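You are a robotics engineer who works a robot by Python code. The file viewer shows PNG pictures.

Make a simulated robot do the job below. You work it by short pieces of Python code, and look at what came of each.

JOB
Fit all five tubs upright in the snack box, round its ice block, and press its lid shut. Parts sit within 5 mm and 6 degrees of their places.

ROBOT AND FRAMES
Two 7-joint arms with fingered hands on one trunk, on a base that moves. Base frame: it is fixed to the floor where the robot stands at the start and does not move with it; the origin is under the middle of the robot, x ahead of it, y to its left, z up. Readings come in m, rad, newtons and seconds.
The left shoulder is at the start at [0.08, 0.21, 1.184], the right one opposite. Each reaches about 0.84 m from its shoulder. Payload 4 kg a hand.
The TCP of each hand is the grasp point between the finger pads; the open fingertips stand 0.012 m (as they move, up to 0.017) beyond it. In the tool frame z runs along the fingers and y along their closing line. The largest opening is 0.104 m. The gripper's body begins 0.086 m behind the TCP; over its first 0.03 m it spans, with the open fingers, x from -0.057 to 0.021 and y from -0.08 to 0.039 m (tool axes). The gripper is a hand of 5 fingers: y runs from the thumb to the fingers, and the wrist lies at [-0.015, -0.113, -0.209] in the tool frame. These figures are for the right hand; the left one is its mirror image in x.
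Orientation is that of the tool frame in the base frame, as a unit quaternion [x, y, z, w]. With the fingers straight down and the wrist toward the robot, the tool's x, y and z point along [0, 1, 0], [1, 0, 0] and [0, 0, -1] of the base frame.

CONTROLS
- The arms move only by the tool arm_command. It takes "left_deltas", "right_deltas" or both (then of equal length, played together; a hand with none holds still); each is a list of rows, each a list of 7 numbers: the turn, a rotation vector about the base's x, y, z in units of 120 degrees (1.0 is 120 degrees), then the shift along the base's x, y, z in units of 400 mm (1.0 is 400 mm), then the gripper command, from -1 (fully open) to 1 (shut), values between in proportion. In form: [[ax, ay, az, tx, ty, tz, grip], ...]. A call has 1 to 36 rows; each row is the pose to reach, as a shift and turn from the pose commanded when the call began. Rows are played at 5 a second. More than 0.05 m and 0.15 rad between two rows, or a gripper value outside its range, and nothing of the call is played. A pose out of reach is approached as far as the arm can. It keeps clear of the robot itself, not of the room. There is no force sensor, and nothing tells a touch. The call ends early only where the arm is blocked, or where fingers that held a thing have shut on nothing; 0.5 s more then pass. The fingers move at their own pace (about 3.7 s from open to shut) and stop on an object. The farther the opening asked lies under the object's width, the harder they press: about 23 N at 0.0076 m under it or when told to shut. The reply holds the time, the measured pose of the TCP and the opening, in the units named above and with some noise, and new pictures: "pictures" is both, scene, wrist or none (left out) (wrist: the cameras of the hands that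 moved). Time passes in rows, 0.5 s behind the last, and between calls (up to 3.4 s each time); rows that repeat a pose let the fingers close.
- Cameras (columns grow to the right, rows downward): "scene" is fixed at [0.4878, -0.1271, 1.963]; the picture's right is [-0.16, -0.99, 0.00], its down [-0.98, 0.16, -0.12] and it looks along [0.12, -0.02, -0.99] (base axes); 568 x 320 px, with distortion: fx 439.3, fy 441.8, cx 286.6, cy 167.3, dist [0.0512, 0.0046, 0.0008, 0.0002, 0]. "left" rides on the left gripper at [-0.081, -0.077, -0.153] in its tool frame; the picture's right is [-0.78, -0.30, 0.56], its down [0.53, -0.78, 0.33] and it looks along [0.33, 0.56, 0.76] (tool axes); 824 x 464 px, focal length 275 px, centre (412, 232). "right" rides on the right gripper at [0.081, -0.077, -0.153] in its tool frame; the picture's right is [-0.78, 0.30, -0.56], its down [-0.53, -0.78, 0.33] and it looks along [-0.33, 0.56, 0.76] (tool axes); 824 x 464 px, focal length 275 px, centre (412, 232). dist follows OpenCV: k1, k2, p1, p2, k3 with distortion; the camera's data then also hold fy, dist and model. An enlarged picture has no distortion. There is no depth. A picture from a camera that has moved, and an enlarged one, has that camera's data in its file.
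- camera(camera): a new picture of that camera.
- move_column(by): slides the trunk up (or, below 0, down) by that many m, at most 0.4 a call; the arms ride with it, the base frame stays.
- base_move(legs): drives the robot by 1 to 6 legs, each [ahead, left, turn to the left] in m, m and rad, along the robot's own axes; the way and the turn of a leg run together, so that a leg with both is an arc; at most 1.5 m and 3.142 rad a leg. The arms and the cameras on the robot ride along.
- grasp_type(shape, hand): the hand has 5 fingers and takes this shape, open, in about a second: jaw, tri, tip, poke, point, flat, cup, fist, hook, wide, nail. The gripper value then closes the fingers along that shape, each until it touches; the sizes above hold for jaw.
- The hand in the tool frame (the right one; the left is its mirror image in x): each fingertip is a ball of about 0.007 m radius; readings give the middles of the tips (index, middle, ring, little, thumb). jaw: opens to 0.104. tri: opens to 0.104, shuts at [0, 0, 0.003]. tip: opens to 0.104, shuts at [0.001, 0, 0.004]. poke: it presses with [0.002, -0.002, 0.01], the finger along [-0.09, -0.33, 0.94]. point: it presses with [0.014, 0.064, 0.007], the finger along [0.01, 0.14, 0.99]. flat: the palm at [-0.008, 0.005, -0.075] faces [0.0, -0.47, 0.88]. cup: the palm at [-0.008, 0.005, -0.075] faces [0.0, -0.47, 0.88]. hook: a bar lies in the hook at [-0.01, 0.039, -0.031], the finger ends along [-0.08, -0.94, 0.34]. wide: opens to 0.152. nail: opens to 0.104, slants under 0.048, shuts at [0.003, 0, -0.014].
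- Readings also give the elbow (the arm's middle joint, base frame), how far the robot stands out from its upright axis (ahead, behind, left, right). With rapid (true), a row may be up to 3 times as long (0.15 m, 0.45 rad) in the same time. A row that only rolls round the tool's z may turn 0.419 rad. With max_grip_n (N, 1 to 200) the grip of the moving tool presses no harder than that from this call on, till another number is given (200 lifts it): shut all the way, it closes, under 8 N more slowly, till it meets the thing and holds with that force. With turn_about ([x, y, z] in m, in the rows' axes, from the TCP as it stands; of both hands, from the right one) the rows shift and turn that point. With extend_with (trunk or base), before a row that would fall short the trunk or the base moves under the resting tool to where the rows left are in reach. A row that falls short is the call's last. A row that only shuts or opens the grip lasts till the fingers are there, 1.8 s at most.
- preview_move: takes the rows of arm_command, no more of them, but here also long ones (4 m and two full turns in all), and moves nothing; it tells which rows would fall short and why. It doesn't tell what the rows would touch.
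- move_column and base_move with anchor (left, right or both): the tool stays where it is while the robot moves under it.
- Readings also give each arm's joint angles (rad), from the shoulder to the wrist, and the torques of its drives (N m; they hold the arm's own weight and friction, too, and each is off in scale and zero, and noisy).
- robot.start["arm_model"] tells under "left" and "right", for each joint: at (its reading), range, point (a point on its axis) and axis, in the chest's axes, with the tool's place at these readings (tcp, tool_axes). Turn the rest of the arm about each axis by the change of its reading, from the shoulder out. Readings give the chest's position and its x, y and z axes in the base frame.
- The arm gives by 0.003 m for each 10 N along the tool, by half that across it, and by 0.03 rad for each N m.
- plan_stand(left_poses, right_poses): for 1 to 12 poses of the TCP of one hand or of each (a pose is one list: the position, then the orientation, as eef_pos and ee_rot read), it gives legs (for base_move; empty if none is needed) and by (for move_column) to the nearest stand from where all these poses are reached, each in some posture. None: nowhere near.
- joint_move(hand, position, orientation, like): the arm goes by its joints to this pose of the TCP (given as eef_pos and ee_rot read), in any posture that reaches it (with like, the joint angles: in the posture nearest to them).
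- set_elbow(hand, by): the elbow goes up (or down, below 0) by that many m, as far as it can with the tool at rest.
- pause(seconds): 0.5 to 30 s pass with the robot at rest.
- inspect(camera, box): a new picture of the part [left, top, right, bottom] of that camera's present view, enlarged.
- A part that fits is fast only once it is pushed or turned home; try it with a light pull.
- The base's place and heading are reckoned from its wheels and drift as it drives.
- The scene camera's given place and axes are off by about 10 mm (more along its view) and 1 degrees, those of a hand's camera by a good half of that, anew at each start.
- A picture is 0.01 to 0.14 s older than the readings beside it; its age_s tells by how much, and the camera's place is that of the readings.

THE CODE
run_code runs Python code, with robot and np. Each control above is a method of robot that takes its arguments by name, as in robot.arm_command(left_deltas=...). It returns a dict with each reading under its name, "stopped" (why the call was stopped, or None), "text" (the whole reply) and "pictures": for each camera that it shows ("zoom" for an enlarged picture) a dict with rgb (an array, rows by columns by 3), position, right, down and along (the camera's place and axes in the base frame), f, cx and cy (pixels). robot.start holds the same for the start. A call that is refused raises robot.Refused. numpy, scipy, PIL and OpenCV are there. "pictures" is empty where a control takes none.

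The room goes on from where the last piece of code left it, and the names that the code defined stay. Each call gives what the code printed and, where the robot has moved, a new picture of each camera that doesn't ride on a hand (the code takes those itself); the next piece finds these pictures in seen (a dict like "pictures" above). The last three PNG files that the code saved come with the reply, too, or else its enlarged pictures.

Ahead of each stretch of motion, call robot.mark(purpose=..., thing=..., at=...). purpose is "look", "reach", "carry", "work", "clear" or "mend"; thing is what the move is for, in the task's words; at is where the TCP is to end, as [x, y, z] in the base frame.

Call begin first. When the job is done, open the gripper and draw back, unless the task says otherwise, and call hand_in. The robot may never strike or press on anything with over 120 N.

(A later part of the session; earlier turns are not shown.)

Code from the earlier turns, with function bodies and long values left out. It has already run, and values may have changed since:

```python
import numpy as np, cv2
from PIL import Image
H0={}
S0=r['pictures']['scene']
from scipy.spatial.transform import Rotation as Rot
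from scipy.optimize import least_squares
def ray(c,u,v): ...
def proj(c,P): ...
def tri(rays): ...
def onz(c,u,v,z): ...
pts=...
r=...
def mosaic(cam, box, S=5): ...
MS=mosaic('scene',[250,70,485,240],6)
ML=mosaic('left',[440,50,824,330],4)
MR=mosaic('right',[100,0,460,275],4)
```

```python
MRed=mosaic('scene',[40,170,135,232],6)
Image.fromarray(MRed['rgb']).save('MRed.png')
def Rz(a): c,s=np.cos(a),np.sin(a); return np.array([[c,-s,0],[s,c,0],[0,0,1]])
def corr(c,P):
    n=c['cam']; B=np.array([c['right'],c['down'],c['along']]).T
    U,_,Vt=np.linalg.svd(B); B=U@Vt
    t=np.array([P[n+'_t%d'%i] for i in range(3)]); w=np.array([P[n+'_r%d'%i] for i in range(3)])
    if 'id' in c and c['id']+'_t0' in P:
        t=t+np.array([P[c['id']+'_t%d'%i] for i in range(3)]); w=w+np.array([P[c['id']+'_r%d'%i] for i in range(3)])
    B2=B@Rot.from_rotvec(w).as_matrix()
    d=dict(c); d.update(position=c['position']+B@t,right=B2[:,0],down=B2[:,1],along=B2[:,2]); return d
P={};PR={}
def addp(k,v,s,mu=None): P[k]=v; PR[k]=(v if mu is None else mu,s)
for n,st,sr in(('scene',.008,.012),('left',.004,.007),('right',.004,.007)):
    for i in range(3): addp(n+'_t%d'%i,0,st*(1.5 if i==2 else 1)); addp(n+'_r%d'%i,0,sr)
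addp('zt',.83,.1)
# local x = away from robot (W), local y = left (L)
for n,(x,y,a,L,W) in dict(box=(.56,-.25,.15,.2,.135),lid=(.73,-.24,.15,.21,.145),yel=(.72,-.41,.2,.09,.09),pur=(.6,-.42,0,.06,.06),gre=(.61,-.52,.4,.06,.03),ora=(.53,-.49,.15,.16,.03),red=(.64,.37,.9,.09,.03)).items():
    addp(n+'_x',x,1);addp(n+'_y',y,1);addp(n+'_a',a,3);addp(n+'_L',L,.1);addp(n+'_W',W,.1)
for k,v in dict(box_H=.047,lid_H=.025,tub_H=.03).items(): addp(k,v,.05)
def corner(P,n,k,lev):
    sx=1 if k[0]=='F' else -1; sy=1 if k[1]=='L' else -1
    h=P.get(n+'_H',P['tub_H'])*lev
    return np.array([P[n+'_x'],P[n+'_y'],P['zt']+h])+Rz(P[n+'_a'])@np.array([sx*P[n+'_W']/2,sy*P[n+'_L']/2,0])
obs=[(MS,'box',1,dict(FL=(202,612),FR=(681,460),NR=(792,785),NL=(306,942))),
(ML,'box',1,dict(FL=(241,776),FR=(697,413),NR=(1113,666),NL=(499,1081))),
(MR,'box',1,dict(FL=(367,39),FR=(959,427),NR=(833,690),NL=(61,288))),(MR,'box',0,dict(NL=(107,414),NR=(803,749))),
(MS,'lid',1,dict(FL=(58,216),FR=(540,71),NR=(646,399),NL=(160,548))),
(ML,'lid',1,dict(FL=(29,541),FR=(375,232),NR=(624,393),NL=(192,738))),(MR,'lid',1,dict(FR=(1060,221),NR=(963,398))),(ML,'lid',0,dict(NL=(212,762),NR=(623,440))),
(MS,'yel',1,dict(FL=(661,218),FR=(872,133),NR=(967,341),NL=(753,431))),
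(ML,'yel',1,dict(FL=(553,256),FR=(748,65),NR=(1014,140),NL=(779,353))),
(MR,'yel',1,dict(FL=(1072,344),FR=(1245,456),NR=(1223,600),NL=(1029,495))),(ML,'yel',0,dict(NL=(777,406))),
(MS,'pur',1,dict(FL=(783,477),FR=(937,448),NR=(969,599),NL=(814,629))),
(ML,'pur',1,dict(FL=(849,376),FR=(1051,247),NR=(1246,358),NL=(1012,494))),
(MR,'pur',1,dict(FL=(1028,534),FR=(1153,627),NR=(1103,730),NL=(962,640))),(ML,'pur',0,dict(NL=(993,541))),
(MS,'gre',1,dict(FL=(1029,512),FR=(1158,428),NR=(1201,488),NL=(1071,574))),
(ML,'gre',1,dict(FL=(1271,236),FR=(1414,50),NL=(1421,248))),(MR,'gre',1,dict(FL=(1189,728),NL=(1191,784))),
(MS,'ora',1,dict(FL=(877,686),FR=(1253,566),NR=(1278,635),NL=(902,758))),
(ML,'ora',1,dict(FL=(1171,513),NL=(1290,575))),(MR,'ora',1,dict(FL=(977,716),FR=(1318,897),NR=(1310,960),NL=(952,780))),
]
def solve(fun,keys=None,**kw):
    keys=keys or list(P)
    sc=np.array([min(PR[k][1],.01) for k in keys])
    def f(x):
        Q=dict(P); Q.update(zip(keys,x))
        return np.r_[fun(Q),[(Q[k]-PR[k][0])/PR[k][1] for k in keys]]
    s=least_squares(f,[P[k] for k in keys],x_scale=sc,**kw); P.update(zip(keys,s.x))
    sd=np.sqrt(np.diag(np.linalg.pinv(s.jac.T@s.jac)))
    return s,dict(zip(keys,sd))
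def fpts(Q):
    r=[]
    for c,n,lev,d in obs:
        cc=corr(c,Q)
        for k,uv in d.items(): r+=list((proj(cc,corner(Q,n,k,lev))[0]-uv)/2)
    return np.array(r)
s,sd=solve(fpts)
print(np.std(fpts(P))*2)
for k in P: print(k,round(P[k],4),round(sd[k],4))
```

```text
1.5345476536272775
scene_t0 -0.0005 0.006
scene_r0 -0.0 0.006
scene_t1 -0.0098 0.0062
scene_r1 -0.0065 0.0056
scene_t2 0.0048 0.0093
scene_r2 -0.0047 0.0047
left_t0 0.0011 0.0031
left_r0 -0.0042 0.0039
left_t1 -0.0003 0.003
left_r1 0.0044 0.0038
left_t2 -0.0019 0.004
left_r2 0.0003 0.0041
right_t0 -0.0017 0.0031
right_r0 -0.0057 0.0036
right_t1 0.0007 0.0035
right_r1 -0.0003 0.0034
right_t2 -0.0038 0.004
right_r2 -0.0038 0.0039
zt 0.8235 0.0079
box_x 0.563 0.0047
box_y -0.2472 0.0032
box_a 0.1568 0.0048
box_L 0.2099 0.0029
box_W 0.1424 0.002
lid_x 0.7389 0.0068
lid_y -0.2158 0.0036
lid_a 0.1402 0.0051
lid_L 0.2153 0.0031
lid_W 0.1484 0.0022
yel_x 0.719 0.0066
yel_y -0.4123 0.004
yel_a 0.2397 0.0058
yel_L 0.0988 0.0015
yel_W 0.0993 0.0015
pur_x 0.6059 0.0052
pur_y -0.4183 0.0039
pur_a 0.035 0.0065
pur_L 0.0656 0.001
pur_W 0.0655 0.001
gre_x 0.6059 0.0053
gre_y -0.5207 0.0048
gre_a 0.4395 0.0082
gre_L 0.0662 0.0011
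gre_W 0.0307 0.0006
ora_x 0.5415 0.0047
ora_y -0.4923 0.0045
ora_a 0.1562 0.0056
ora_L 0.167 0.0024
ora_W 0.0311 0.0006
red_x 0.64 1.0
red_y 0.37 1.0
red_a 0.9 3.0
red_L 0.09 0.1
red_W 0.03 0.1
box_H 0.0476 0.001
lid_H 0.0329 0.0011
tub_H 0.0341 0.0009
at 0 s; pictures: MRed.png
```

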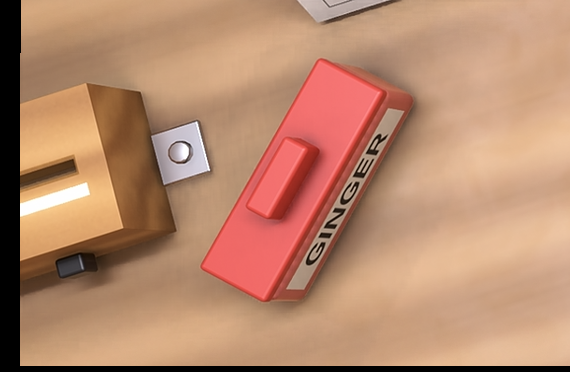

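```python
from scipy.ndimage import map_coordinates, gaussian_filter
cs=corr(MRed,P)
q=np.array([onz(cs,u,v,P['zt']+P['tub_H']) for u,v in[(319,56),(388,92),(266,302),(199,268)]]); print(q,q.mean(0))
d=(q[3]+q[2]-q[0]-q[1])/2; P['red_x'],P['red_y']=q.mean(0)[:2]; P['red_a']=np.arctan2(d[1],d[0])-np.pi/2; P['red_L']=np.linalg.norm(d);P['red_W']=.031; print(P['red_a'],P['red_L'])
TUBS=['yel','pur','gre','ora','red']; CELLS=dict(yel=(3,3),pur=(2,2),gre=(2,1),ora=(5,1),red=(3,1))
for n in TUBS:
    for k in 'LW': P.pop(n+'_'+k,None)
for k,v,s_ in[('u',.0339,.002),('gap',.0022,.002),('ins',.0005,.001),('cap',.004,.0005),('hL',.034,.005),('hW',.012,.005),('hH',.011,.005),('r_cap',.0012,.0005),('r_body',.003,.001),('r_h',.002,.0005),
 ('wall',.003,.001),('floor',.003,.001),('r_box',.0014,.0003),('r_lid',.003,.001),('lhL',.066,.01),('lhW',.014,.005),('lhH',.022,.01),('r_lh',.003,.001),('ice_W',.031,.003),('ice_H',.04,.01),('r_ice',.003,.001),('ice_dx',0,.002),('ice_dy',0,.002)]: addp(k,v,s_)
def pose(Q,n):
    R=Rz(Q[n+'_a'])
    if n+'_rx' in Q: R=R@Rot.from_rotvec([Q[n+'_rx'],Q[n+'_ry'],0]).as_matrix()
    return np.array([Q[n+'_x'],Q[n+'_y'],Q['zt']+Q.get(n+'_z',0)]),R
def cuboids(Q,names):
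    C={}
    for n in names:
        o,R=pose(Q,n); t=n[:3]
        def add(k,x,y,z0,z1,W,L,r): C[n,k]=(o+R@np.array([x,y,(z0+z1)/2]),R,np.array([W/2,L/2,(z1-z0)/2]),r)
        if t in CELLS:
            L=CELLS[t][0]*Q['u']-Q['gap']; W=CELLS[t][1]*Q['u']-Q['gap']; H=Q['tub_H']
            add('cap',0,0,H-Q['cap'],H,W,L,Q['r_cap']); add('body',0,0,0,H-.001,W-2*Q['ins'],L-2*Q['ins'],Q['r_body']); add('h',0,0,H-.004,H+Q['hH'],Q['hW'],Q['hL'],Q['r_h'])
        elif t=='lid':
            H=Q['lid_H']; add('body',0,0,0,H,Q['lid_W'],Q['lid_L'],Q['r_lid']); add('h',0,0,H-.006,H+Q['lhH'],Q['lhW'],Q['lhL'],Q['r_lh'])
        elif t=='box':
            W,L,H,w=Q['box_W'],Q['box_L'],Q['box_H'],Q['wall']
            add('F',(W-w)/2,0,0,H,w,L,Q['r_box']);add('N',-(W-w)/2,0,0,H,w,L,Q['r_box']);add('L',0,(L-w)/2,0,H,W,w,Q['r_box']);add('R',0,-(L-w)/2,0,H,W,w,Q['r_box'])
            add('floor',0,0,-.002,Q['floor'],W-w,L-w,.0001)
            add('ice',1.5*Q['u']+Q['ice_dx'],.5*Q['u']+Q['ice_dy'],Q['floor'],Q['ice_H'],Q['ice_W'],Q['ice_W'],Q['r_ice'])
    return C
def silpt(cub,campos,loc,ax,sg):
    # loc: Nx3 in units of inner half sizes; returns silhouette points
    o,R,h,r=cub
    A=o+(loc*(h-r))@R.T; e=R.T[ax]
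    n=np.cross(e,A-campos); n/=np.linalg.norm(n,axis=1)[:,None]
    return A+n*(sg*r)[:,None],n*sg[:,None],e
def hidden(X,campos,C,skip,grow=0):
    hid=np.zeros(len(X),bool)
    for k,(o,R,h,r) in C.items():
        if k==skip: continue
        a=(campos-o)@R; d=(X-campos)@R; d[np.abs(d)<1e-12]=1e-12
        t1=(-(h+grow)-a)/d;t2=((h+grow)-a)/d
        tn=np.minimum(t1,t2).max(1);tf=np.maximum(t1,t2).min(1)
        hid|=(tn<tf)&(tn<1)&(tf>0)
    return hid
def samples(c,Q,step=.003):
    cc=corr(c,Q); C=cuboids(Q,c['objs']); cp=cc['position']; out=[]
    for k,cub in C.items():
        if k[1]=='floor': continue
        o,R,h,r=cub; a=(cp-o)@R; locs=[];axs=[];sgs=[]
        for ax in range(3):
            i,j=[m for m in range(3) if m!=ax]
            ext=h[ax]-r-(.003 if h[ax]>.012 else .0005)
            if ext<.001: continue
            for si in(-1,1):
                for sj in(-1,1):
                    if (a[i]*si>h[i])==(a[j]*sj>h[j]): continue
                    m=max(3,int(2*ext/step)); loc=np.zeros((m,3)); loc[:,i]=si;loc[:,j]=sj;loc[:,ax]=np.linspace(-ext,ext,m)/(h[ax]-r)
                    A=o+R@(loc[0]*(h-r)); sg=np.sign(np.cross(R[:,ax],A-cp)@(R[:,i]*si+R[:,j]*sj))
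                    locs.append(loc);axs+=[ax]*m;sgs+=[sg]*m
        if not locs: continue
        loc=np.vstack(locs);ax=np.array(axs);sg=np.array(sgs)
        X,n,e=silpt(cub,cp,loc,ax,sg)
        ok=~hidden(X,cp,C,k,.0003)&((X-cp)@cc['along']>.02)
        if k[1]=='cap': ok&=~((loc[:,2]==-1)&(ax!=2)&hidden(X+n*.001+(X-cp)*.3,cp,{0:C[k[0],'body']},None))
        uv=proj(cc,X); Hh,W=c['rgb'].shape[:2]
        ok&=(uv[:,0]>12)&(uv[:,0]<W-12)&(uv[:,1]>12)&(uv[:,1]<Hh-12)
        if 'mask' in c: ok&=~c['mask'][np.clip(uv[:,1].astype(int),0,Hh-1),np.clip(uv[:,0].astype(int),0,W-1)]
        if not ok.any(): continue
        t=proj(cc,X+e*1e-4)-uv; t/=np.linalg.norm(t,axis=1)[:,None]; nn=np.c_[-t[:,1],t[:,0]]
        nn*=np.sign(((proj(cc,X+n*1e-4)-uv)*nn).sum(1))[:,None]
        out.append(dict(k=k,loc=loc[ok],ax=ax[ok],sg=sg[ok],uv=uv[ok],nn=nn[ok]))
    return out
def match(c,rad=6,thr=2.0):
    if 'lab' not in c:
        lab=cv2.cvtColor(c['rgb'].astype(np.float32)/255,cv2.COLOR_RGB2Lab); c['lab']=gaussian_filter(lab,(.8,.8,0))
    S=samples(c,P); s=np.arange(-rad-1,rad+1.01,.5); M=[]
    for d in S:
        tt=np.c_[d['nn'][:,1],-d['nn'][:,0]]
        pr=0
        for o in(-2,0,2):
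            xy=d['uv'][:,None]+d['nn'][:,None]*s[None,:,None]+tt[:,None]*o-.5
            pr=pr+np.stack([map_coordinates(c['lab'][...,i],[xy[...,1],xy[...,0]],order=1,mode='nearest') for i in range(3)],-1)/3
        g=np.linalg.norm((pr[:,2:]-pr[:,:-2])*[.7,1,1],axis=-1); ss=s[1:-1]
        gw=g*np.exp(-.5*(ss/rad)**2); i=gw.argmax(1); I=np.arange(len(i)); ok=(i>0)&(i<len(ss)-1)&(g[I,i]>thr); i=np.clip(i,1,len(ss)-2)
        a,b,e=g[I,i-1],g[I,i],g[I,i+1]; off=ss[i]+.5*np.clip(.5*(a-e)/np.minimum(a-2*b+e,-1e-6),-1,1)
        if ok.any():
            m={k:(v[ok] if k!='k' else v) for k,v in d.items()}; m['m']=(d['uv']+d['nn']*off[:,None])[ok]
            m['w']=np.where((m['loc'][:,2]==-1)&(m['ax']!=2),.4,1.); M.append(m)
    c['M']=M; return sum(len(m['m']) for m in M)
def eres(c,Q):
    cc=corr(c,Q); C=cuboids(Q,c['objs']); r=[np.zeros(0)]
    for m in c['M']:
        X,_,_=silpt(C[m['k']],cc['position'],m['loc'],m['ax'],m['sg'])
        r.append(((proj(cc,X)-m['m'])*m['nn']).sum(1)*m['w'])
    return np.concatenate(r)
def rob(r,k=1.): return np.sign(r)*k*np.sqrt(np.log1p((r/k)**2))
def fit(views,keys=None,rads=(8,4,3),extra=None,rematch=None):
    for rad in rads:
        for c in (views if rematch is None else rematch): match(c,rad)
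        s,sd=solve(lambda Q:np.concatenate([rob(eres(c,Q),rad/3)/1.5 for c in views]+([extra(Q)] if extra else [])),keys,max_nfev=12)
    print('fit',[(len(eres(c,P)),round(float(np.median(np.abs(eres(c,P)))),2)) for c in views]); return sd
def show(c,name,sc=1,crop=None):
    im=cv2.resize(c['rgb'],None,fx=sc,fy=sc,interpolation=cv2.INTER_CUBIC)
    for d in samples(c,P):
        for u,v in d['uv']: cv2.circle(im,(int((u*sc-.5)*16),int((v*sc-.5)*16)),22,(255,0,0) if d['k'][0][:3] not in('red','ora') else (0,0,255),-1,cv2.LINE_AA,4)
    if crop: im=im[int(crop[1]*sc):int(crop[3]*sc),int(crop[0]*sc):int(crop[2]*sc)]
    Image.fromarray(im).save(name+'.png')
def polymask(c,polys):
    m=np.zeros(c['rgb'].shape[:2],np.uint8)
    for p in polys: cv2.fillPoly(m,[np.array(p,np.int32)],1)
    c['mask']=m>0
for c in(MS,ML,MR): c['objs']=['box','lid','yel','pur','gre','ora']
MRed['objs']=['red']
polymask(MR,[[(1268,850),(1285,805),(1420,730),(1440,730),(1440,960),(1330,920),(1290,885)]])
import time;t0=time.time()
V=[MS,ML,MR,MRed]
sd=fit(V); print(time.time()-t0)
print({k:(round(float(P[k]),4),round(float(sd[k]),4)) for k in P})
show(MS,'a');show(ML,'b');show(MR,'c')
cs=corr(S0,P); cr=corr(H0['right'],P)
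print('wall-floor',onz(cs,1214/3,622/3,0),onz(cs,1270/3,780/3,0),onz(cr,557/2,805/2,0),onz(cr,665/2,500/2,0))
print('table',onz(cs,1433/3,545/3,P['zt']),onz(cs,1229/3,3/3,P['zt']),onz(cs,500/3,850/3,P['zt']))
```

```text
[[0.6748 0.345  0.8576]
 [0.6552 0.3179 0.8576]
 [0.5758 0.3774 0.8576]
 [0.5942 0.4036 0.8576]] [0.625  0.361  0.8576]
0.9347212245699241 0.09942386243228216
fit [(988, 0.12), (857, 0.19), (804, 0.22), (94, 0.33)]
9.130040407180786
{'scene_t0': (0.006, 0.0038), 'scene_r0': (0.0035, 0.0025), 'scene_t1': (-0.0079, 0.0043), 'scene_r1': (-0.0115, 0.002), 'scene_t2': (0.0002, 0.0084), 'scene_r2': (-0.004, 0.0045), 'left_t0': (0.0007, 0.003), 'left_r0': (0.0007, 0.0027), 'left_t1': (0.0009, 0.0028), 'left_r1': (0.0079, 0.0019), 'left_t2': (-0.0009, 0.0038), 'left_r2': (-0.0049, 0.0035), 'right_t0': (-0.0016, 0.0029), 'right_r0': (-0.006, 0.0026), 'right_t1': (-0.0007, 0.0034), 'right_r1': (0.0048, 0.0018), 'right_t2': (-0.0025, 0.0039), 'right_r2': (-0.0056, 0.0035), 'zt': (0.8238, 0.0073), 'box_x': (0.5645, 0.0042), 'box_y': (-0.2491, 0.0029), 'box_a': (0.1568, 0.0045), 'box_L': (0.2114, 0.0026), 'box_W': (0.144, 0.0018), 'lid_x': (0.7433, 0.0059), 'lid_y': (-0.2174, 0.0033), 'lid_a': (0.1409, 0.0046), 'lid_L': (0.2184, 0.0027), 'lid_W': (0.1468, 0.0019), 'yel_x': (0.7203, 0.0057), 'yel_y': (-0.4141, 0.0037), 'yel_a': (0.2392, 0.0049), 'pur_x': (0.6072, 0.0046), 'pur_y': (-0.4201, 0.0035), 'pur_a': (0.0324, 0.0056), 'gre_x': (0.6072, 0.0047), 'gre_y': (-0.523, 0.0043), 'gre_a': (0.4329, 0.0055), 'ora_x': (0.5426, 0.0041), 'ora_y': (-0.4937, 0.004), 'ora_a': (0.157, 0.0046), 'red_x': (0.6269, 0.0054), 'red_y': (0.3627, 0.0085), 'red_a': (0.9406, 0.0063), 'box_H': (0.0482, 0.0007), 'lid_H': (0.0334, 0.0006), 'tub_H': (0.0364, 0.0006), 'u': (0.0338, 0.0004), 'gap':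 (0.0018, 0.0001), 'ins': (0.0003, 0.0001), 'cap': (0.004, 0.0005), 'hL': (0.0332, 0.0005), 'hW': (0.0115, 0.0002), 'hH': (0.0142, 0.0005), 'r_cap': (0.0011, 0.0005), 'r_body': (0.0028, 0.0005), 'r_h': (0.0017, 0.0004), 'wall': (0.0037, 0.0001), 'floor': (0.0039, 0.0007), 'r_box': (0.0017, 0.0003), 'r_lid': (0.0021, 0.0006), 'lhL': (0.0693, 0.0009), 'lhW': (0.0113, 0.0005), 'lhH': (0.0243, 0.0006), 'r_lh': (0.0027, 0.0009), 'ice_W': (0.0322, 0.0006), 'ice_H': (0.0411, 0.001), 'r_ice': (0.0023, 0.0008), 'ice_dx': (0.0018, 0.0003), 'ice_dy': (-0.0012, 0.0002)}
Traceback (most recent call last):
  File "code7", line 120, in <module>
    cs=corr(S0,P); cr=corr(H0['right'],P)
  File "code6", line 5, in corr
    n=c['cam']; B=np.array([c['right'],c['down'],c['along']]).T
      ~^^^^^^^
KeyError: 'cam'
at 0 s; pictures: a.png, b.png, c.png
```

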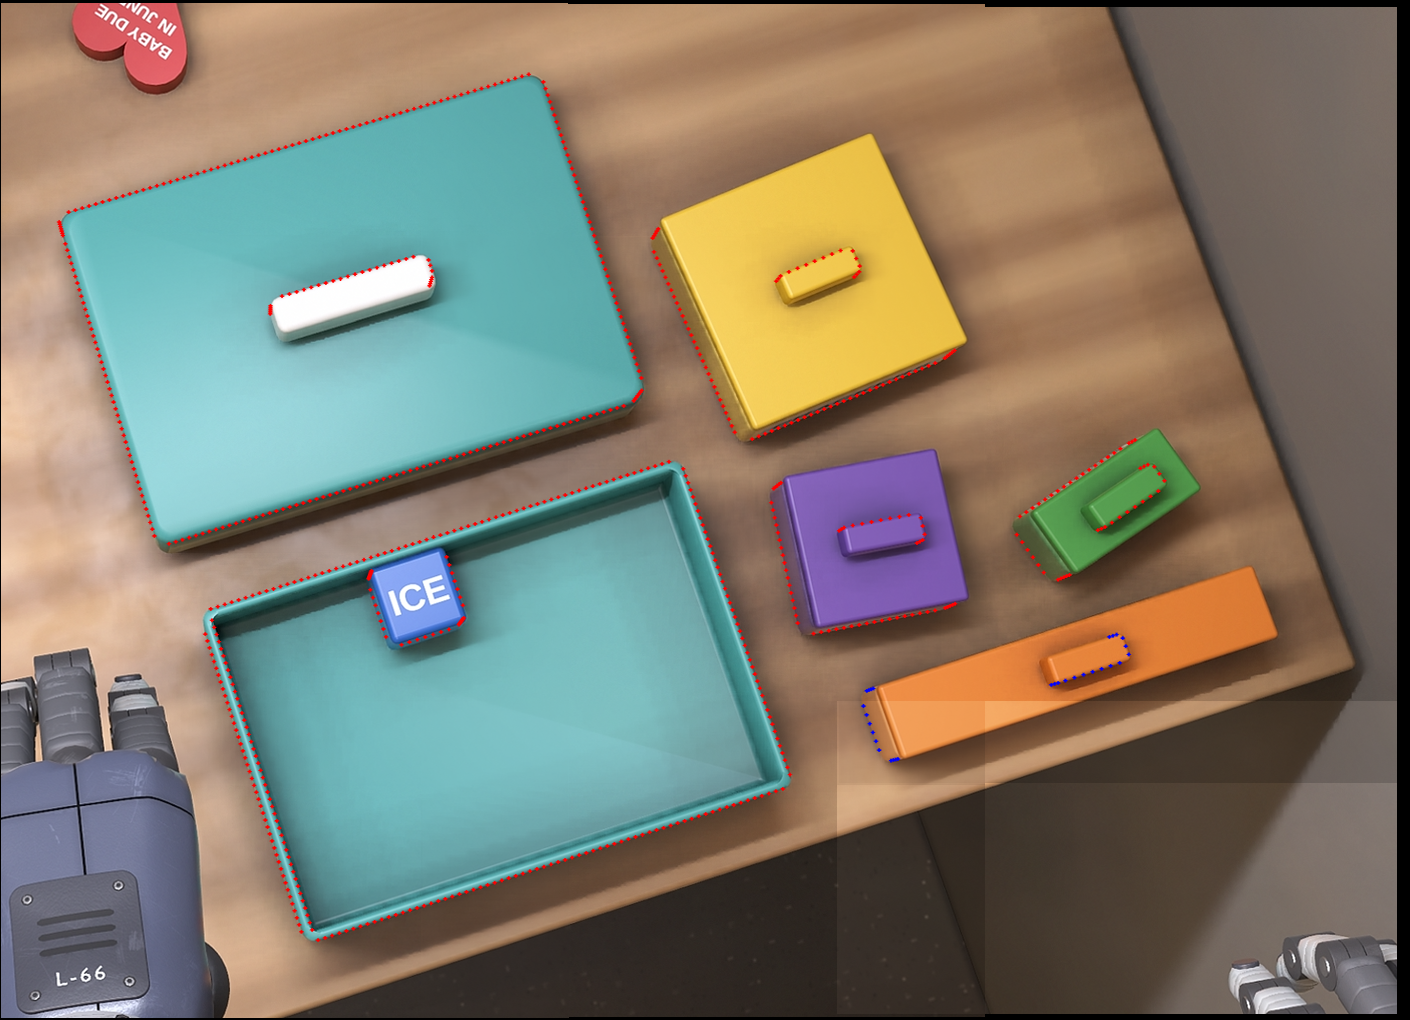

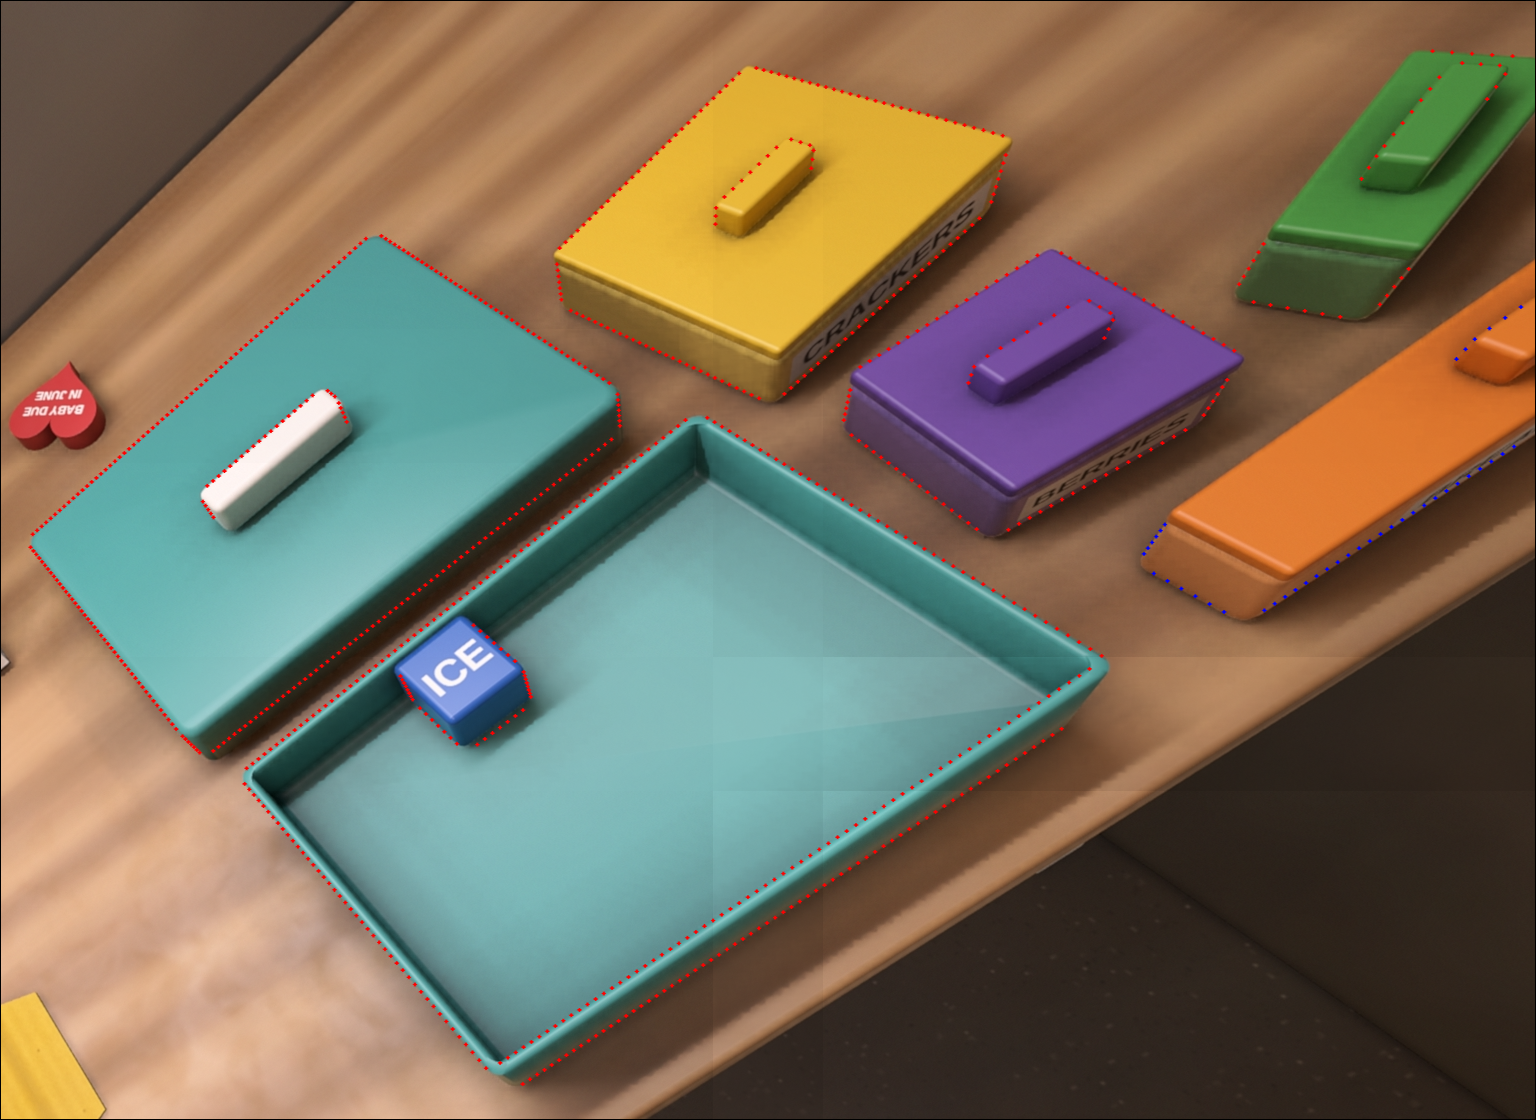

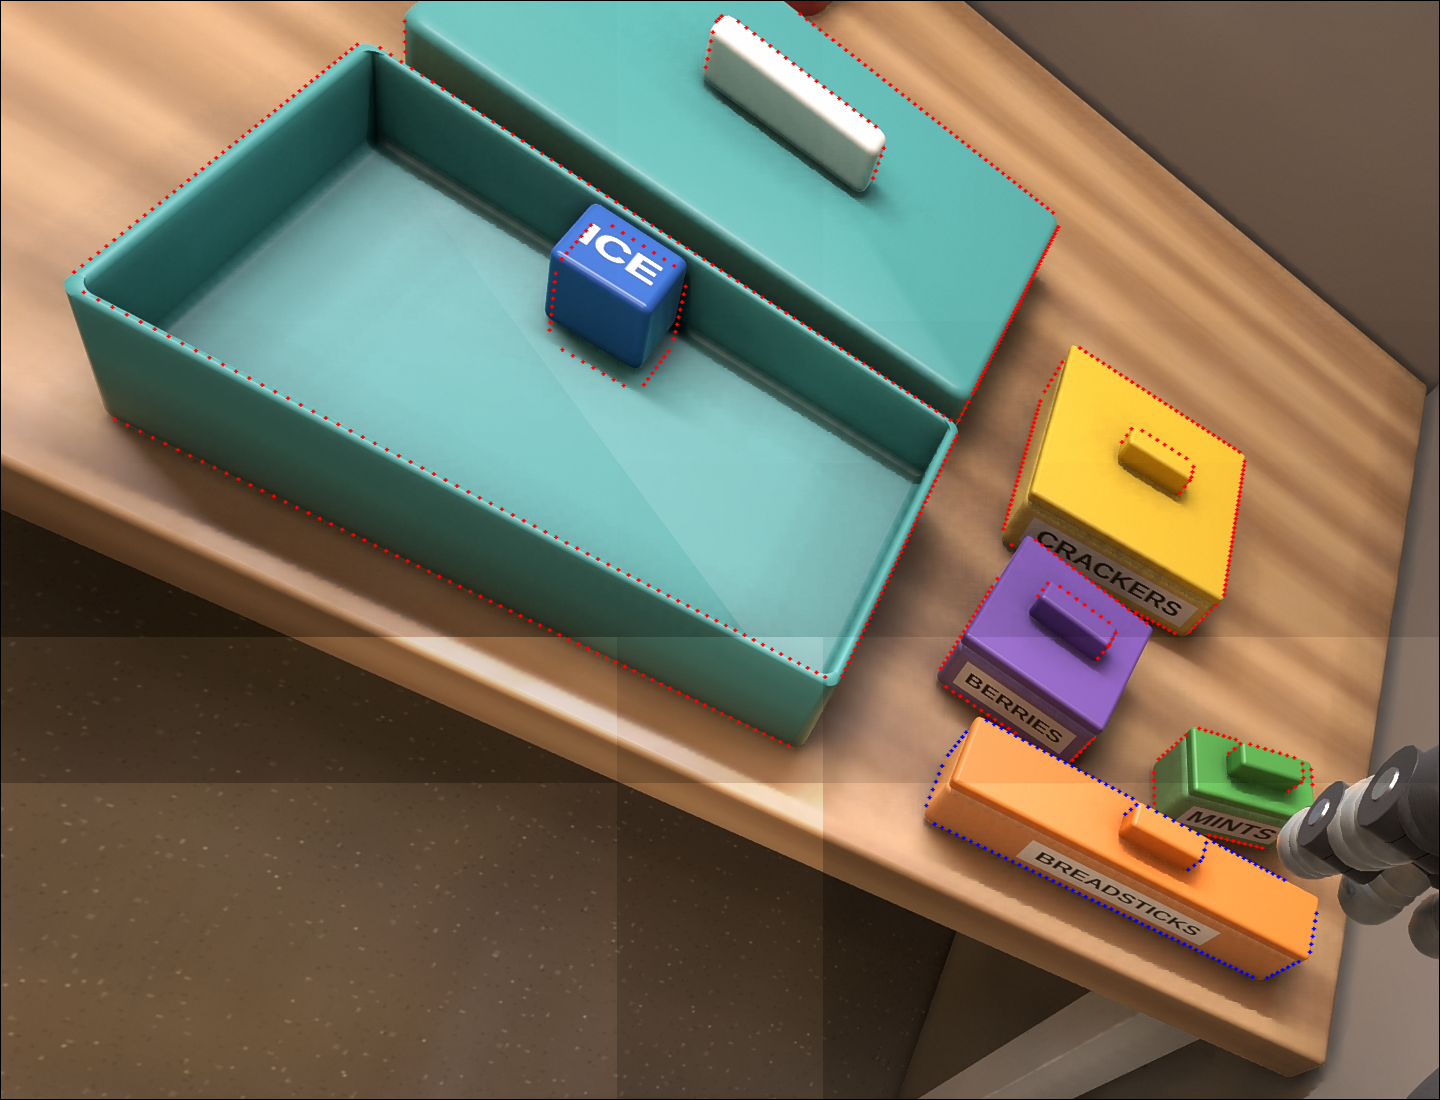

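```python
S0['cam']='scene';H0['left']['cam']='left';H0['right']['cam']='right'
def hidden(X,campos,C,skip,grow=0):
    hid=np.zeros(len(X),bool)
    for k,(o,R,h,r) in C.items():
        if k==skip: continue
        g=-.0004 if (skip is not None and k[0]==skip[0]) else grow
        a=(campos-o)@R; d=(X-campos)@R; d[np.abs(d)<1e-12]=1e-12
        t1=(-(h+g)-a)/d;t2=((h+g)-a)/d
        tn=np.minimum(t1,t2).max(1);tf=np.maximum(t1,t2).min(1)
        hid|=(tn<tf)&(tn<1)&(tf>0)
    return hid
cs,cl,cr=[corr(c,P) for c in(MS,ML,MR)]
print('floor FR',tri([ray(cs,668,497),ray(cl,703,476),ray(cr,921,487)]))
print('floor FL',tri([ray(cl,281,803),ray(cr,375,146)]))
print('ice top NR',tri([ray(cs,465,617),ray(cl,524,668),ray(cr,648,309)]))
P.update(ice_H=.047,floor=.010,ice_dx=0,ice_dy=0,lid_W=.151,lid_x=P['lid_x']-.002); PR['floor']=(.01,.01)
sd=fit(V)
print({k:(round(float(P[k]),4),round(float(sd[k]),4)) for k in P})
show(MS,'a');show(ML,'b');show(MR,'c')
cs=corr(S0,P); cr=corr(H0['right'],P)
print('wall-floor',onz(cs,1214/3,622/3,0),onz(cs,1270/3,780/3,0),onz(cr,557/2,805/2,0),onz(cr,665/2,500/2,0))
print('table',onz(cs,1433/3,545/3,P['zt']),onz(cs,1229/3,3/3,P['zt']),onz(cs,500/3,850/3,P['zt']))
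```

```text
floor FR (array([ 0.6418, -0.3399,  0.8397]), [1.2, 1.6, 0.9])
floor FL (array([ 0.6121, -0.1401,  0.8393]), [0.2, 0.2])
ice top NR (array([ 0.5993, -0.2423,  0.8707]), [0.6, 0.8, 0.3])
fit [(1167, 0.12), (951, 0.24), (875, 0.19), (100, 0.35)]
{'scene_t0': (0.006, 0.0037), 'scene_r0': (0.0054, 0.0023), 'scene_t1': (-0.0057, 0.0042), 'scene_r1': (-0.0111, 0.0018), 'scene_t2': (0.0031, 0.0083), 'scene_r2': (-0.0038, 0.0045), 'left_t0': (0.001, 0.003), 'left_r0': (0.0012, 0.0027), 'left_t1': (0.0005, 0.0028), 'left_r1': (0.0069, 0.0018), 'left_t2': (-0.0015, 0.0038), 'left_r2': (-0.0047, 0.0035), 'right_t0': (-0.0017, 0.0029), 'right_r0': (-0.0045, 0.0026), 'right_t1': (-0.0013, 0.0034), 'right_r1': (0.0053, 0.0017), 'right_t2': (-0.0026, 0.0039), 'right_r2': (-0.0046, 0.0034), 'zt': (0.8257, 0.0072), 'box_x': (0.5643, 0.0041), 'box_y': (-0.249, 0.0029), 'box_a': (0.1567, 0.0045), 'box_L': (0.2103, 0.0026), 'box_W': (0.1432, 0.0018), 'lid_x': (0.7401, 0.0059), 'lid_y': (-0.2178, 0.0033), 'lid_a': (0.1408, 0.0046), 'lid_L': (0.2175, 0.0027), 'lid_W': (0.1508, 0.0019), 'yel_x': (0.7197, 0.0057), 'yel_y': (-0.4135, 0.0036), 'yel_a': (0.2386, 0.0048), 'pur_x': (0.6068, 0.0046), 'pur_y': (-0.4194, 0.0035), 'pur_a': (0.0309, 0.0053), 'gre_x': (0.6068, 0.0047), 'gre_y': (-0.5217, 0.0043), 'gre_a': (0.435, 0.0052), 'ora_x': (0.5425, 0.0041), 'ora_y': (-0.4926, 0.004), 'ora_a': (0.1569, 0.0046), 'red_x': (0.6265, 0.0054), 'red_y': (0.36, 0.0085), 'red_a': (0.9408, 0.0064), 'box_H': (0.0491, 0.0007), 'lid_H': (0.035, 0.0006), 'tub_H': (0.0372, 0.0006), 'u': (0.0336, 0.0004), 'gap': (0.0018, 0.0001), 'ins': (-0.0001, 0.0001), 'cap': (0.004, 0.0005), 'hL': (0.0329, 0.0005), 'hW': (0.0113, 0.0002), 'hH': (0.0136, 0.0004), 'r_cap': (0.0016, 0.0004), 'r_body': (0.0039, 0.0003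), 'r_h': (0.0017, 0.0004), 'wall': (0.0035, 0.0001), 'floor': (0.0167, 0.0008), 'r_box': (0.0022, 0.0003), 'r_lid': (0.0037, 0.0007), 'lhL': (0.0687, 0.0009), 'lhW': (0.0155, 0.0005), 'lhH': (0.0238, 0.0006), 'r_lh': (0.0034, 0.0008), 'ice_W': (0.0329, 0.0005), 'ice_H': (0.0481, 0.0007), 'r_ice': (0.0028, 0.0007), 'ice_dx': (0.0005, 0.0002), 'ice_dy': (-0.0, 0.0001)}
wall-floor [ 0.4825 -0.6392  0.    ] [ 0.2484 -0.6751  0.    ] [ 0.2101 -0.6802  0.    ] [ 0.8164 -0.584   0.    ]
table [ 0.5228 -0.6209  0.8257] [ 1.0272 -0.541   0.8257] [0.3938 0.1982 0.8257]
at 0 s; pictures: a.png, b.png, c.png
```

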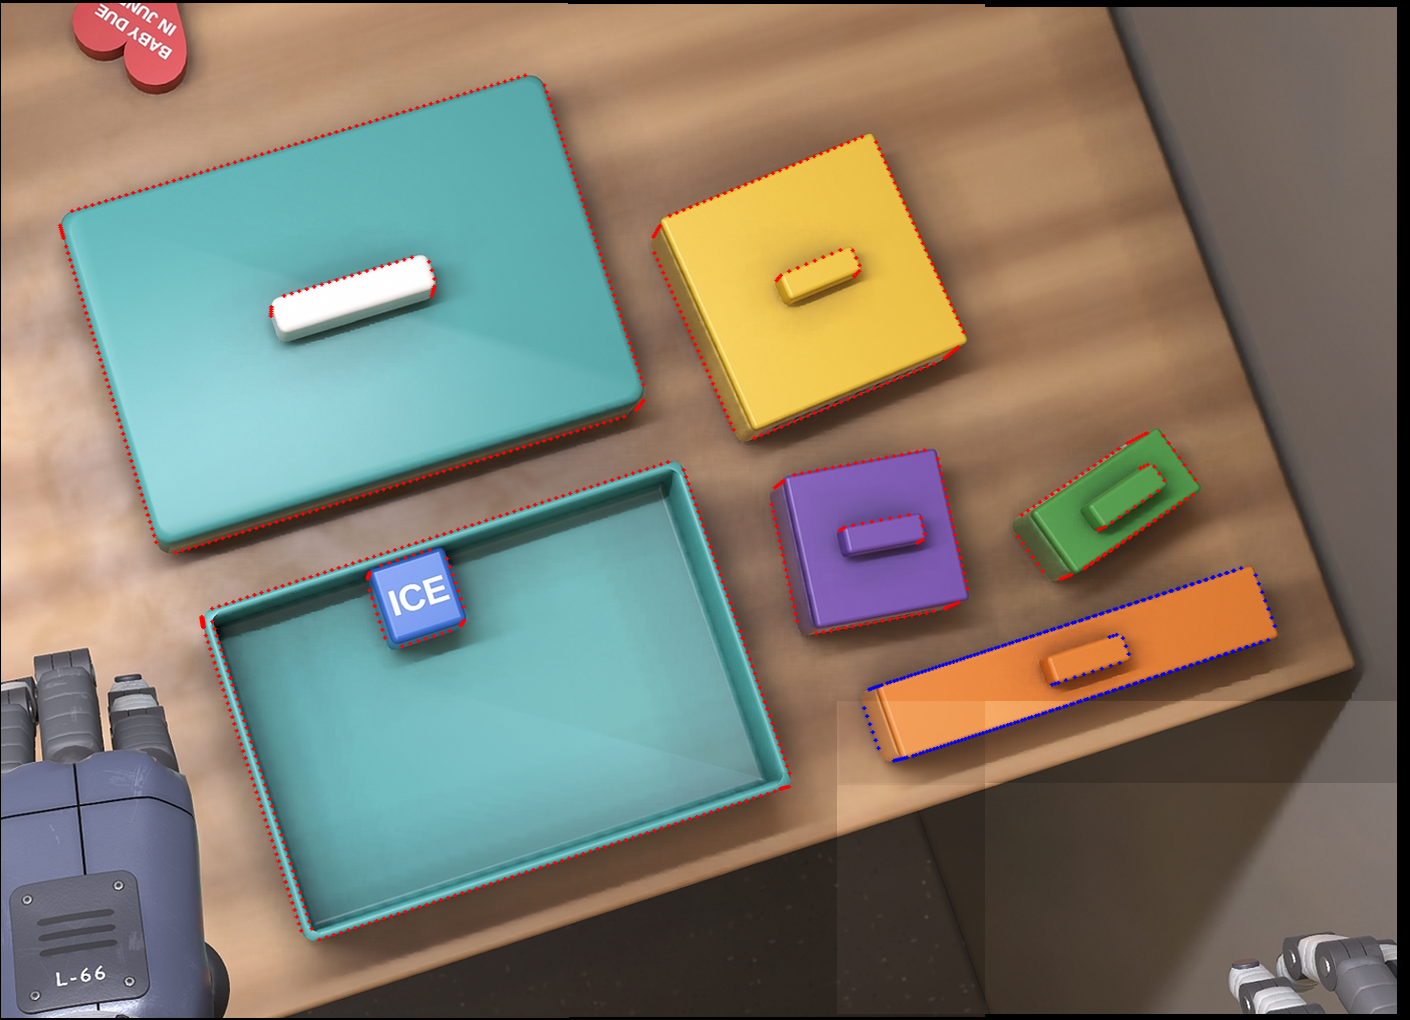

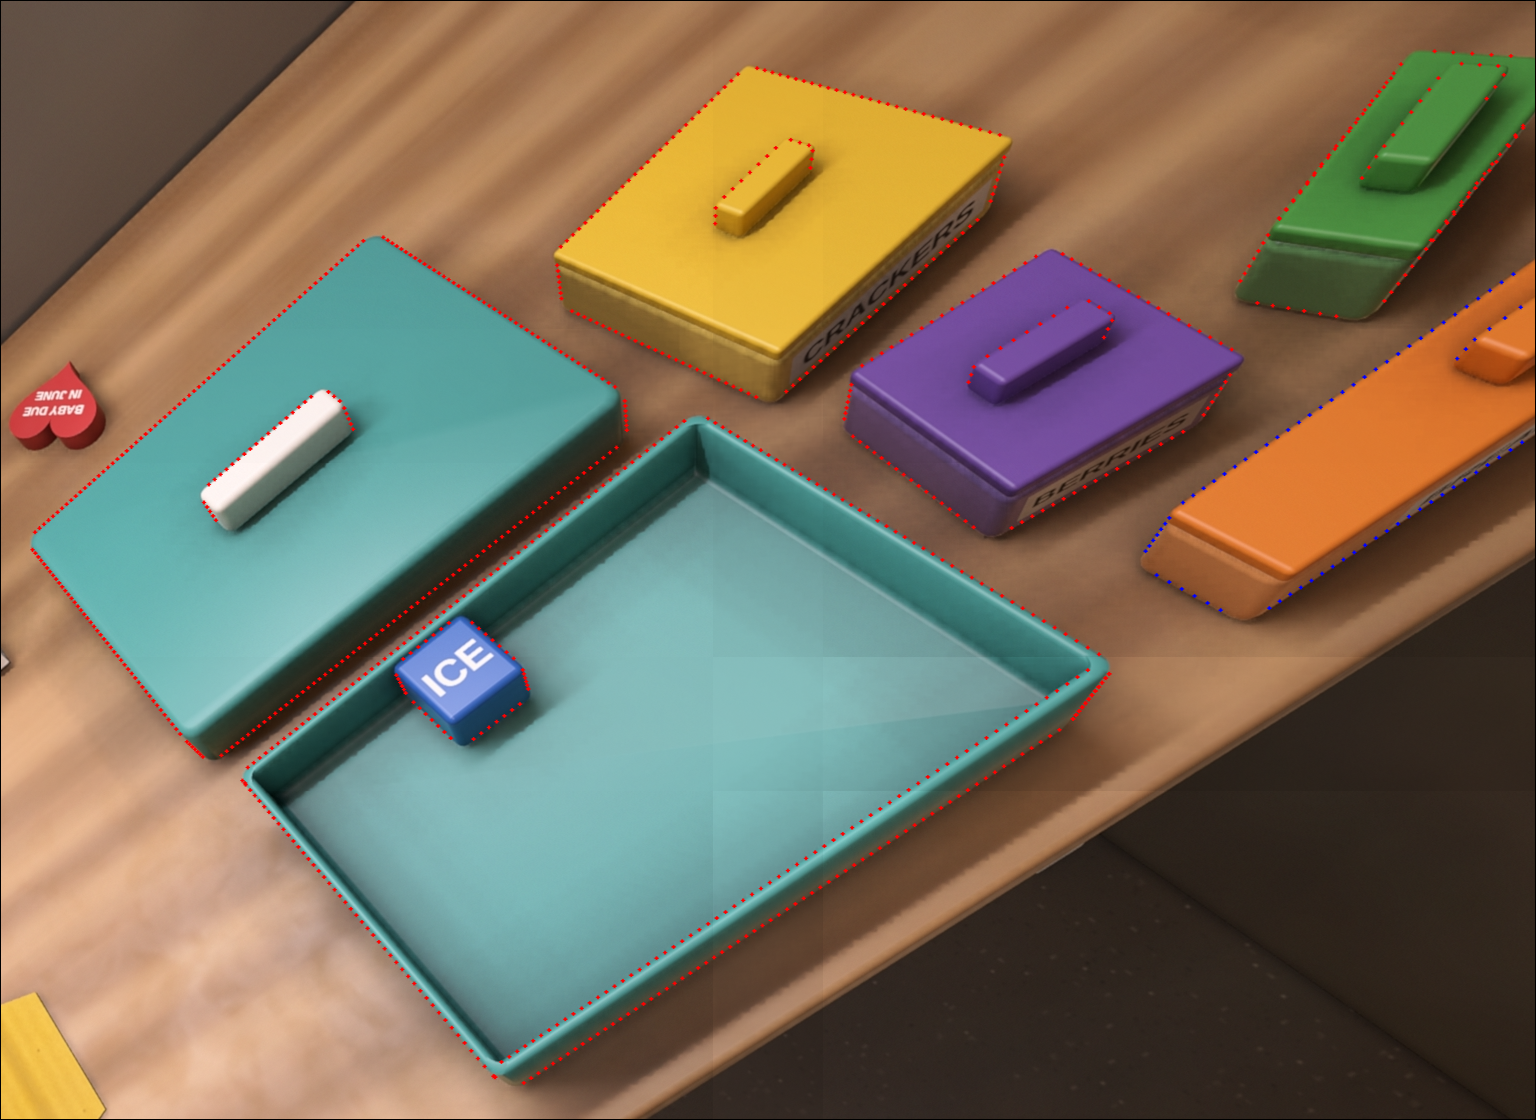

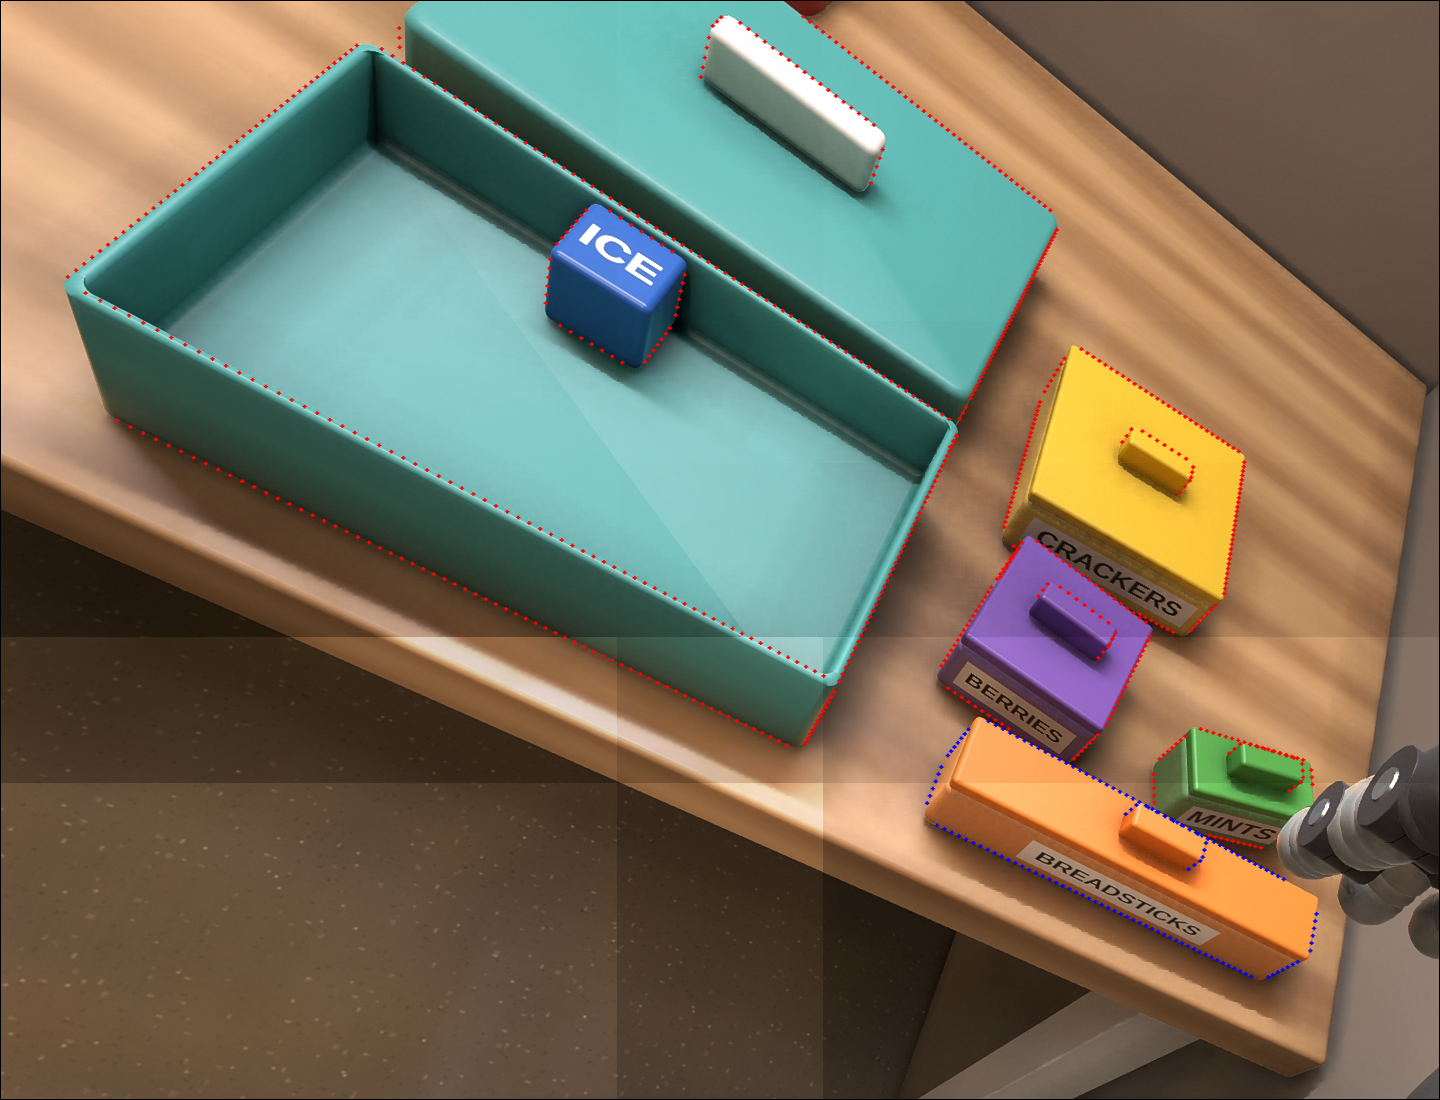

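```python
def Rtool(yaw,lean=0.):
    R0=np.array([[0,1,0],[1,0,0],[0,0,-1]],float).T
    return Rz(yaw)@Rot.from_rotvec([-lean,0,0]).as_matrix()@R0   # lean>0: wrist to the left
CMD={h:dict(p=np.array(robot.start[h+'_eef_pos']),R=Rtool(0),g=-1.) for h in('left','right')}
def row(h,p,R,g):
    return list(Rot.from_matrix(R@CMD[h]['R'].T).as_rotvec()/np.radians(120))+list((np.array(p)-CMD[h]['p'])/.4)+[float(g)]
def slot(n,Q=P):
    cx,cy,da=dict(red=(-.5,2.5,-np.pi/2),gre=(1.5,2,0),pur=(0,1,0),yel=(.5,-1.5,0),ora=(-1.5,-.5,0))[n]
    o,R=pose(Q,'box'); return o+R@np.array([cx*Q['u'],cy*Q['u'],Q['floor']]),Q['box_a']+da
zg=P['zt']+P['tub_H']+.0125
def pv(h,ps):
    r=robot.preview_move(**{h+'_deltas':[row(h,p,R,0) for p,R in ps]}); print(h,r['text'][:600]); return r
s,a=slot('red')
pr=np.array([P['red_x'],P['red_y'],zg]); up=np.array([0,0,1.])
r=pv('left',[(pr+.05*up,Rtool(P['red_a'])),(pr,Rtool(P['red_a'])),(pr+.08*up,Rtool(P['red_a'])),(s+.11*up,Rtool(a)),(s+.05*up,Rtool(a))])
print(r.keys())
for n in('ora','gre','yel','pur'):
    s,a=slot(n); pr=np.array([P[n+'_x'],P[n+'_y'],zg]); print(n,pr,s)
    pv('right',[(pr+.05*up,Rtool(P[n+'_a'])),(pr,Rtool(P[n+'_a'])),(pr+.08*up,Rtool(P[n+'_a'])),(s+.11*up,Rtool(a)),(s+.05*up,Rtool(a))])
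pr=np.array([P['lid_x'],P['lid_y'],zg]);pv('right',[(pr+.05*up,Rtool(P['lid_a'])),(pr,Rtool(P['lid_a']))])
FL=mosaic('left',[310,160,480,410],4); FR=mosaic('right',[344,160,514,410],4)
def tipsimg(c,rd,Q=P):
    h=c['cam']; R=Rot.from_quat(rd[h+'_ee_rot']).as_matrix(); p=np.array(rd[h+'_eef_pos']); cc=corr(c,Q); im=c['rgb'].copy()
    for t in rd[h+'_fingertips']:
        X=p+R@t; d=X-cc['position']; d/=np.linalg.norm(d); e1=np.cross(d,[1,0,0]);e1/=np.linalg.norm(e1);e2=np.cross(d,e1)
        th=np.linspace(0,6.28,30)[:,None]
        for u,v in proj(cc,X+.007*(np.cos(th)*e1+np.sin(th)*e2)): cv2.circle(im,(int(u),int(v)),1,(0,255,0),-1)
    return im
Image.fromarray(np.hstack([tipsimg(FL,robot.start),tipsimg(FR,robot.start)])).save('a.png')
r=robot.camera(camera='left');print(r.keys())
```

```text
left every row is in reach
left fingertips at the last pose, as now bent (base frame): [[0.536, -0.226, 0.89], [0.553, -0.224, 0.889], [0.57, -0.223, 0.893], [0.585, -0.217, 0.912], [0.524, -0.11, 0.891]]
dict_keys(['stopped', 'text', 'every row is in reach', 'left fingertips at the last pose, as now bent (base frame)', 'pictures'])
ora [ 0.5425 -0.4926  0.8754] [ 0.5171 -0.2735  0.8424]
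right every row is in reach
right fingertips at the last pose, as now bent (base frame): [[0.572, -0.258, 0.889], [0.576, -0.274, 0.888], [0.578, -0.291, 0.892], [0.579, -0.306, 0.911], [0.457, -0.282, 0.89]]
gre [ 0.6068 -0.5217  0.8754] [ 0.6036 -0.1747  0.8424]
right every row is in reach
right fingertips at the last pose, as now bent (base frame): [[0.659, -0.159, 0.889], [0.662, -0.176, 0.888], [0.665, -0.192, 0.892], [0.665, -0.208, 0.911], [0.544, -0.183, 0.89]]
yel [ 0.7197 -0.4135  0.8754] [ 0.5887 -0.2962  0.8424]
right every row is in reach
right fingertips at the last pose, as now bent (base frame): [[0.644, -0.28, 0.889], [0.647, -0.297, 0.888], [0.65, -0.314, 0.892], [0.65, -0.329, 0.911], [0.529, -0.305, 0.89]]
pur [ 0.6068 -0.4194  0.8754] [ 0.559  -0.2158  0.8424]
right every row is in reach
right fingertips at the last pose, as now bent (base frame): [[0.614, -0.2, 0.889], [0.618, -0.217, 0.888], [0.62, -0.234, 0.892], [0.621, -0.249, 0.911], [0.499, -0.224, 0.89]]
right every row is in reach
right fingertips at the last pose, as now bent (base frame): [[0.795, -0.203, 0.872], [0.799, -0.22, 0.871], [0.801, -0.237, 0.875], [0.801, -0.252, 0.894], [0.68, -0.225, 0.873]]
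dict_keys(['stopped', 'text', 'taken', 'pictures'])
at 0 s; pictures: scene, a.png
```

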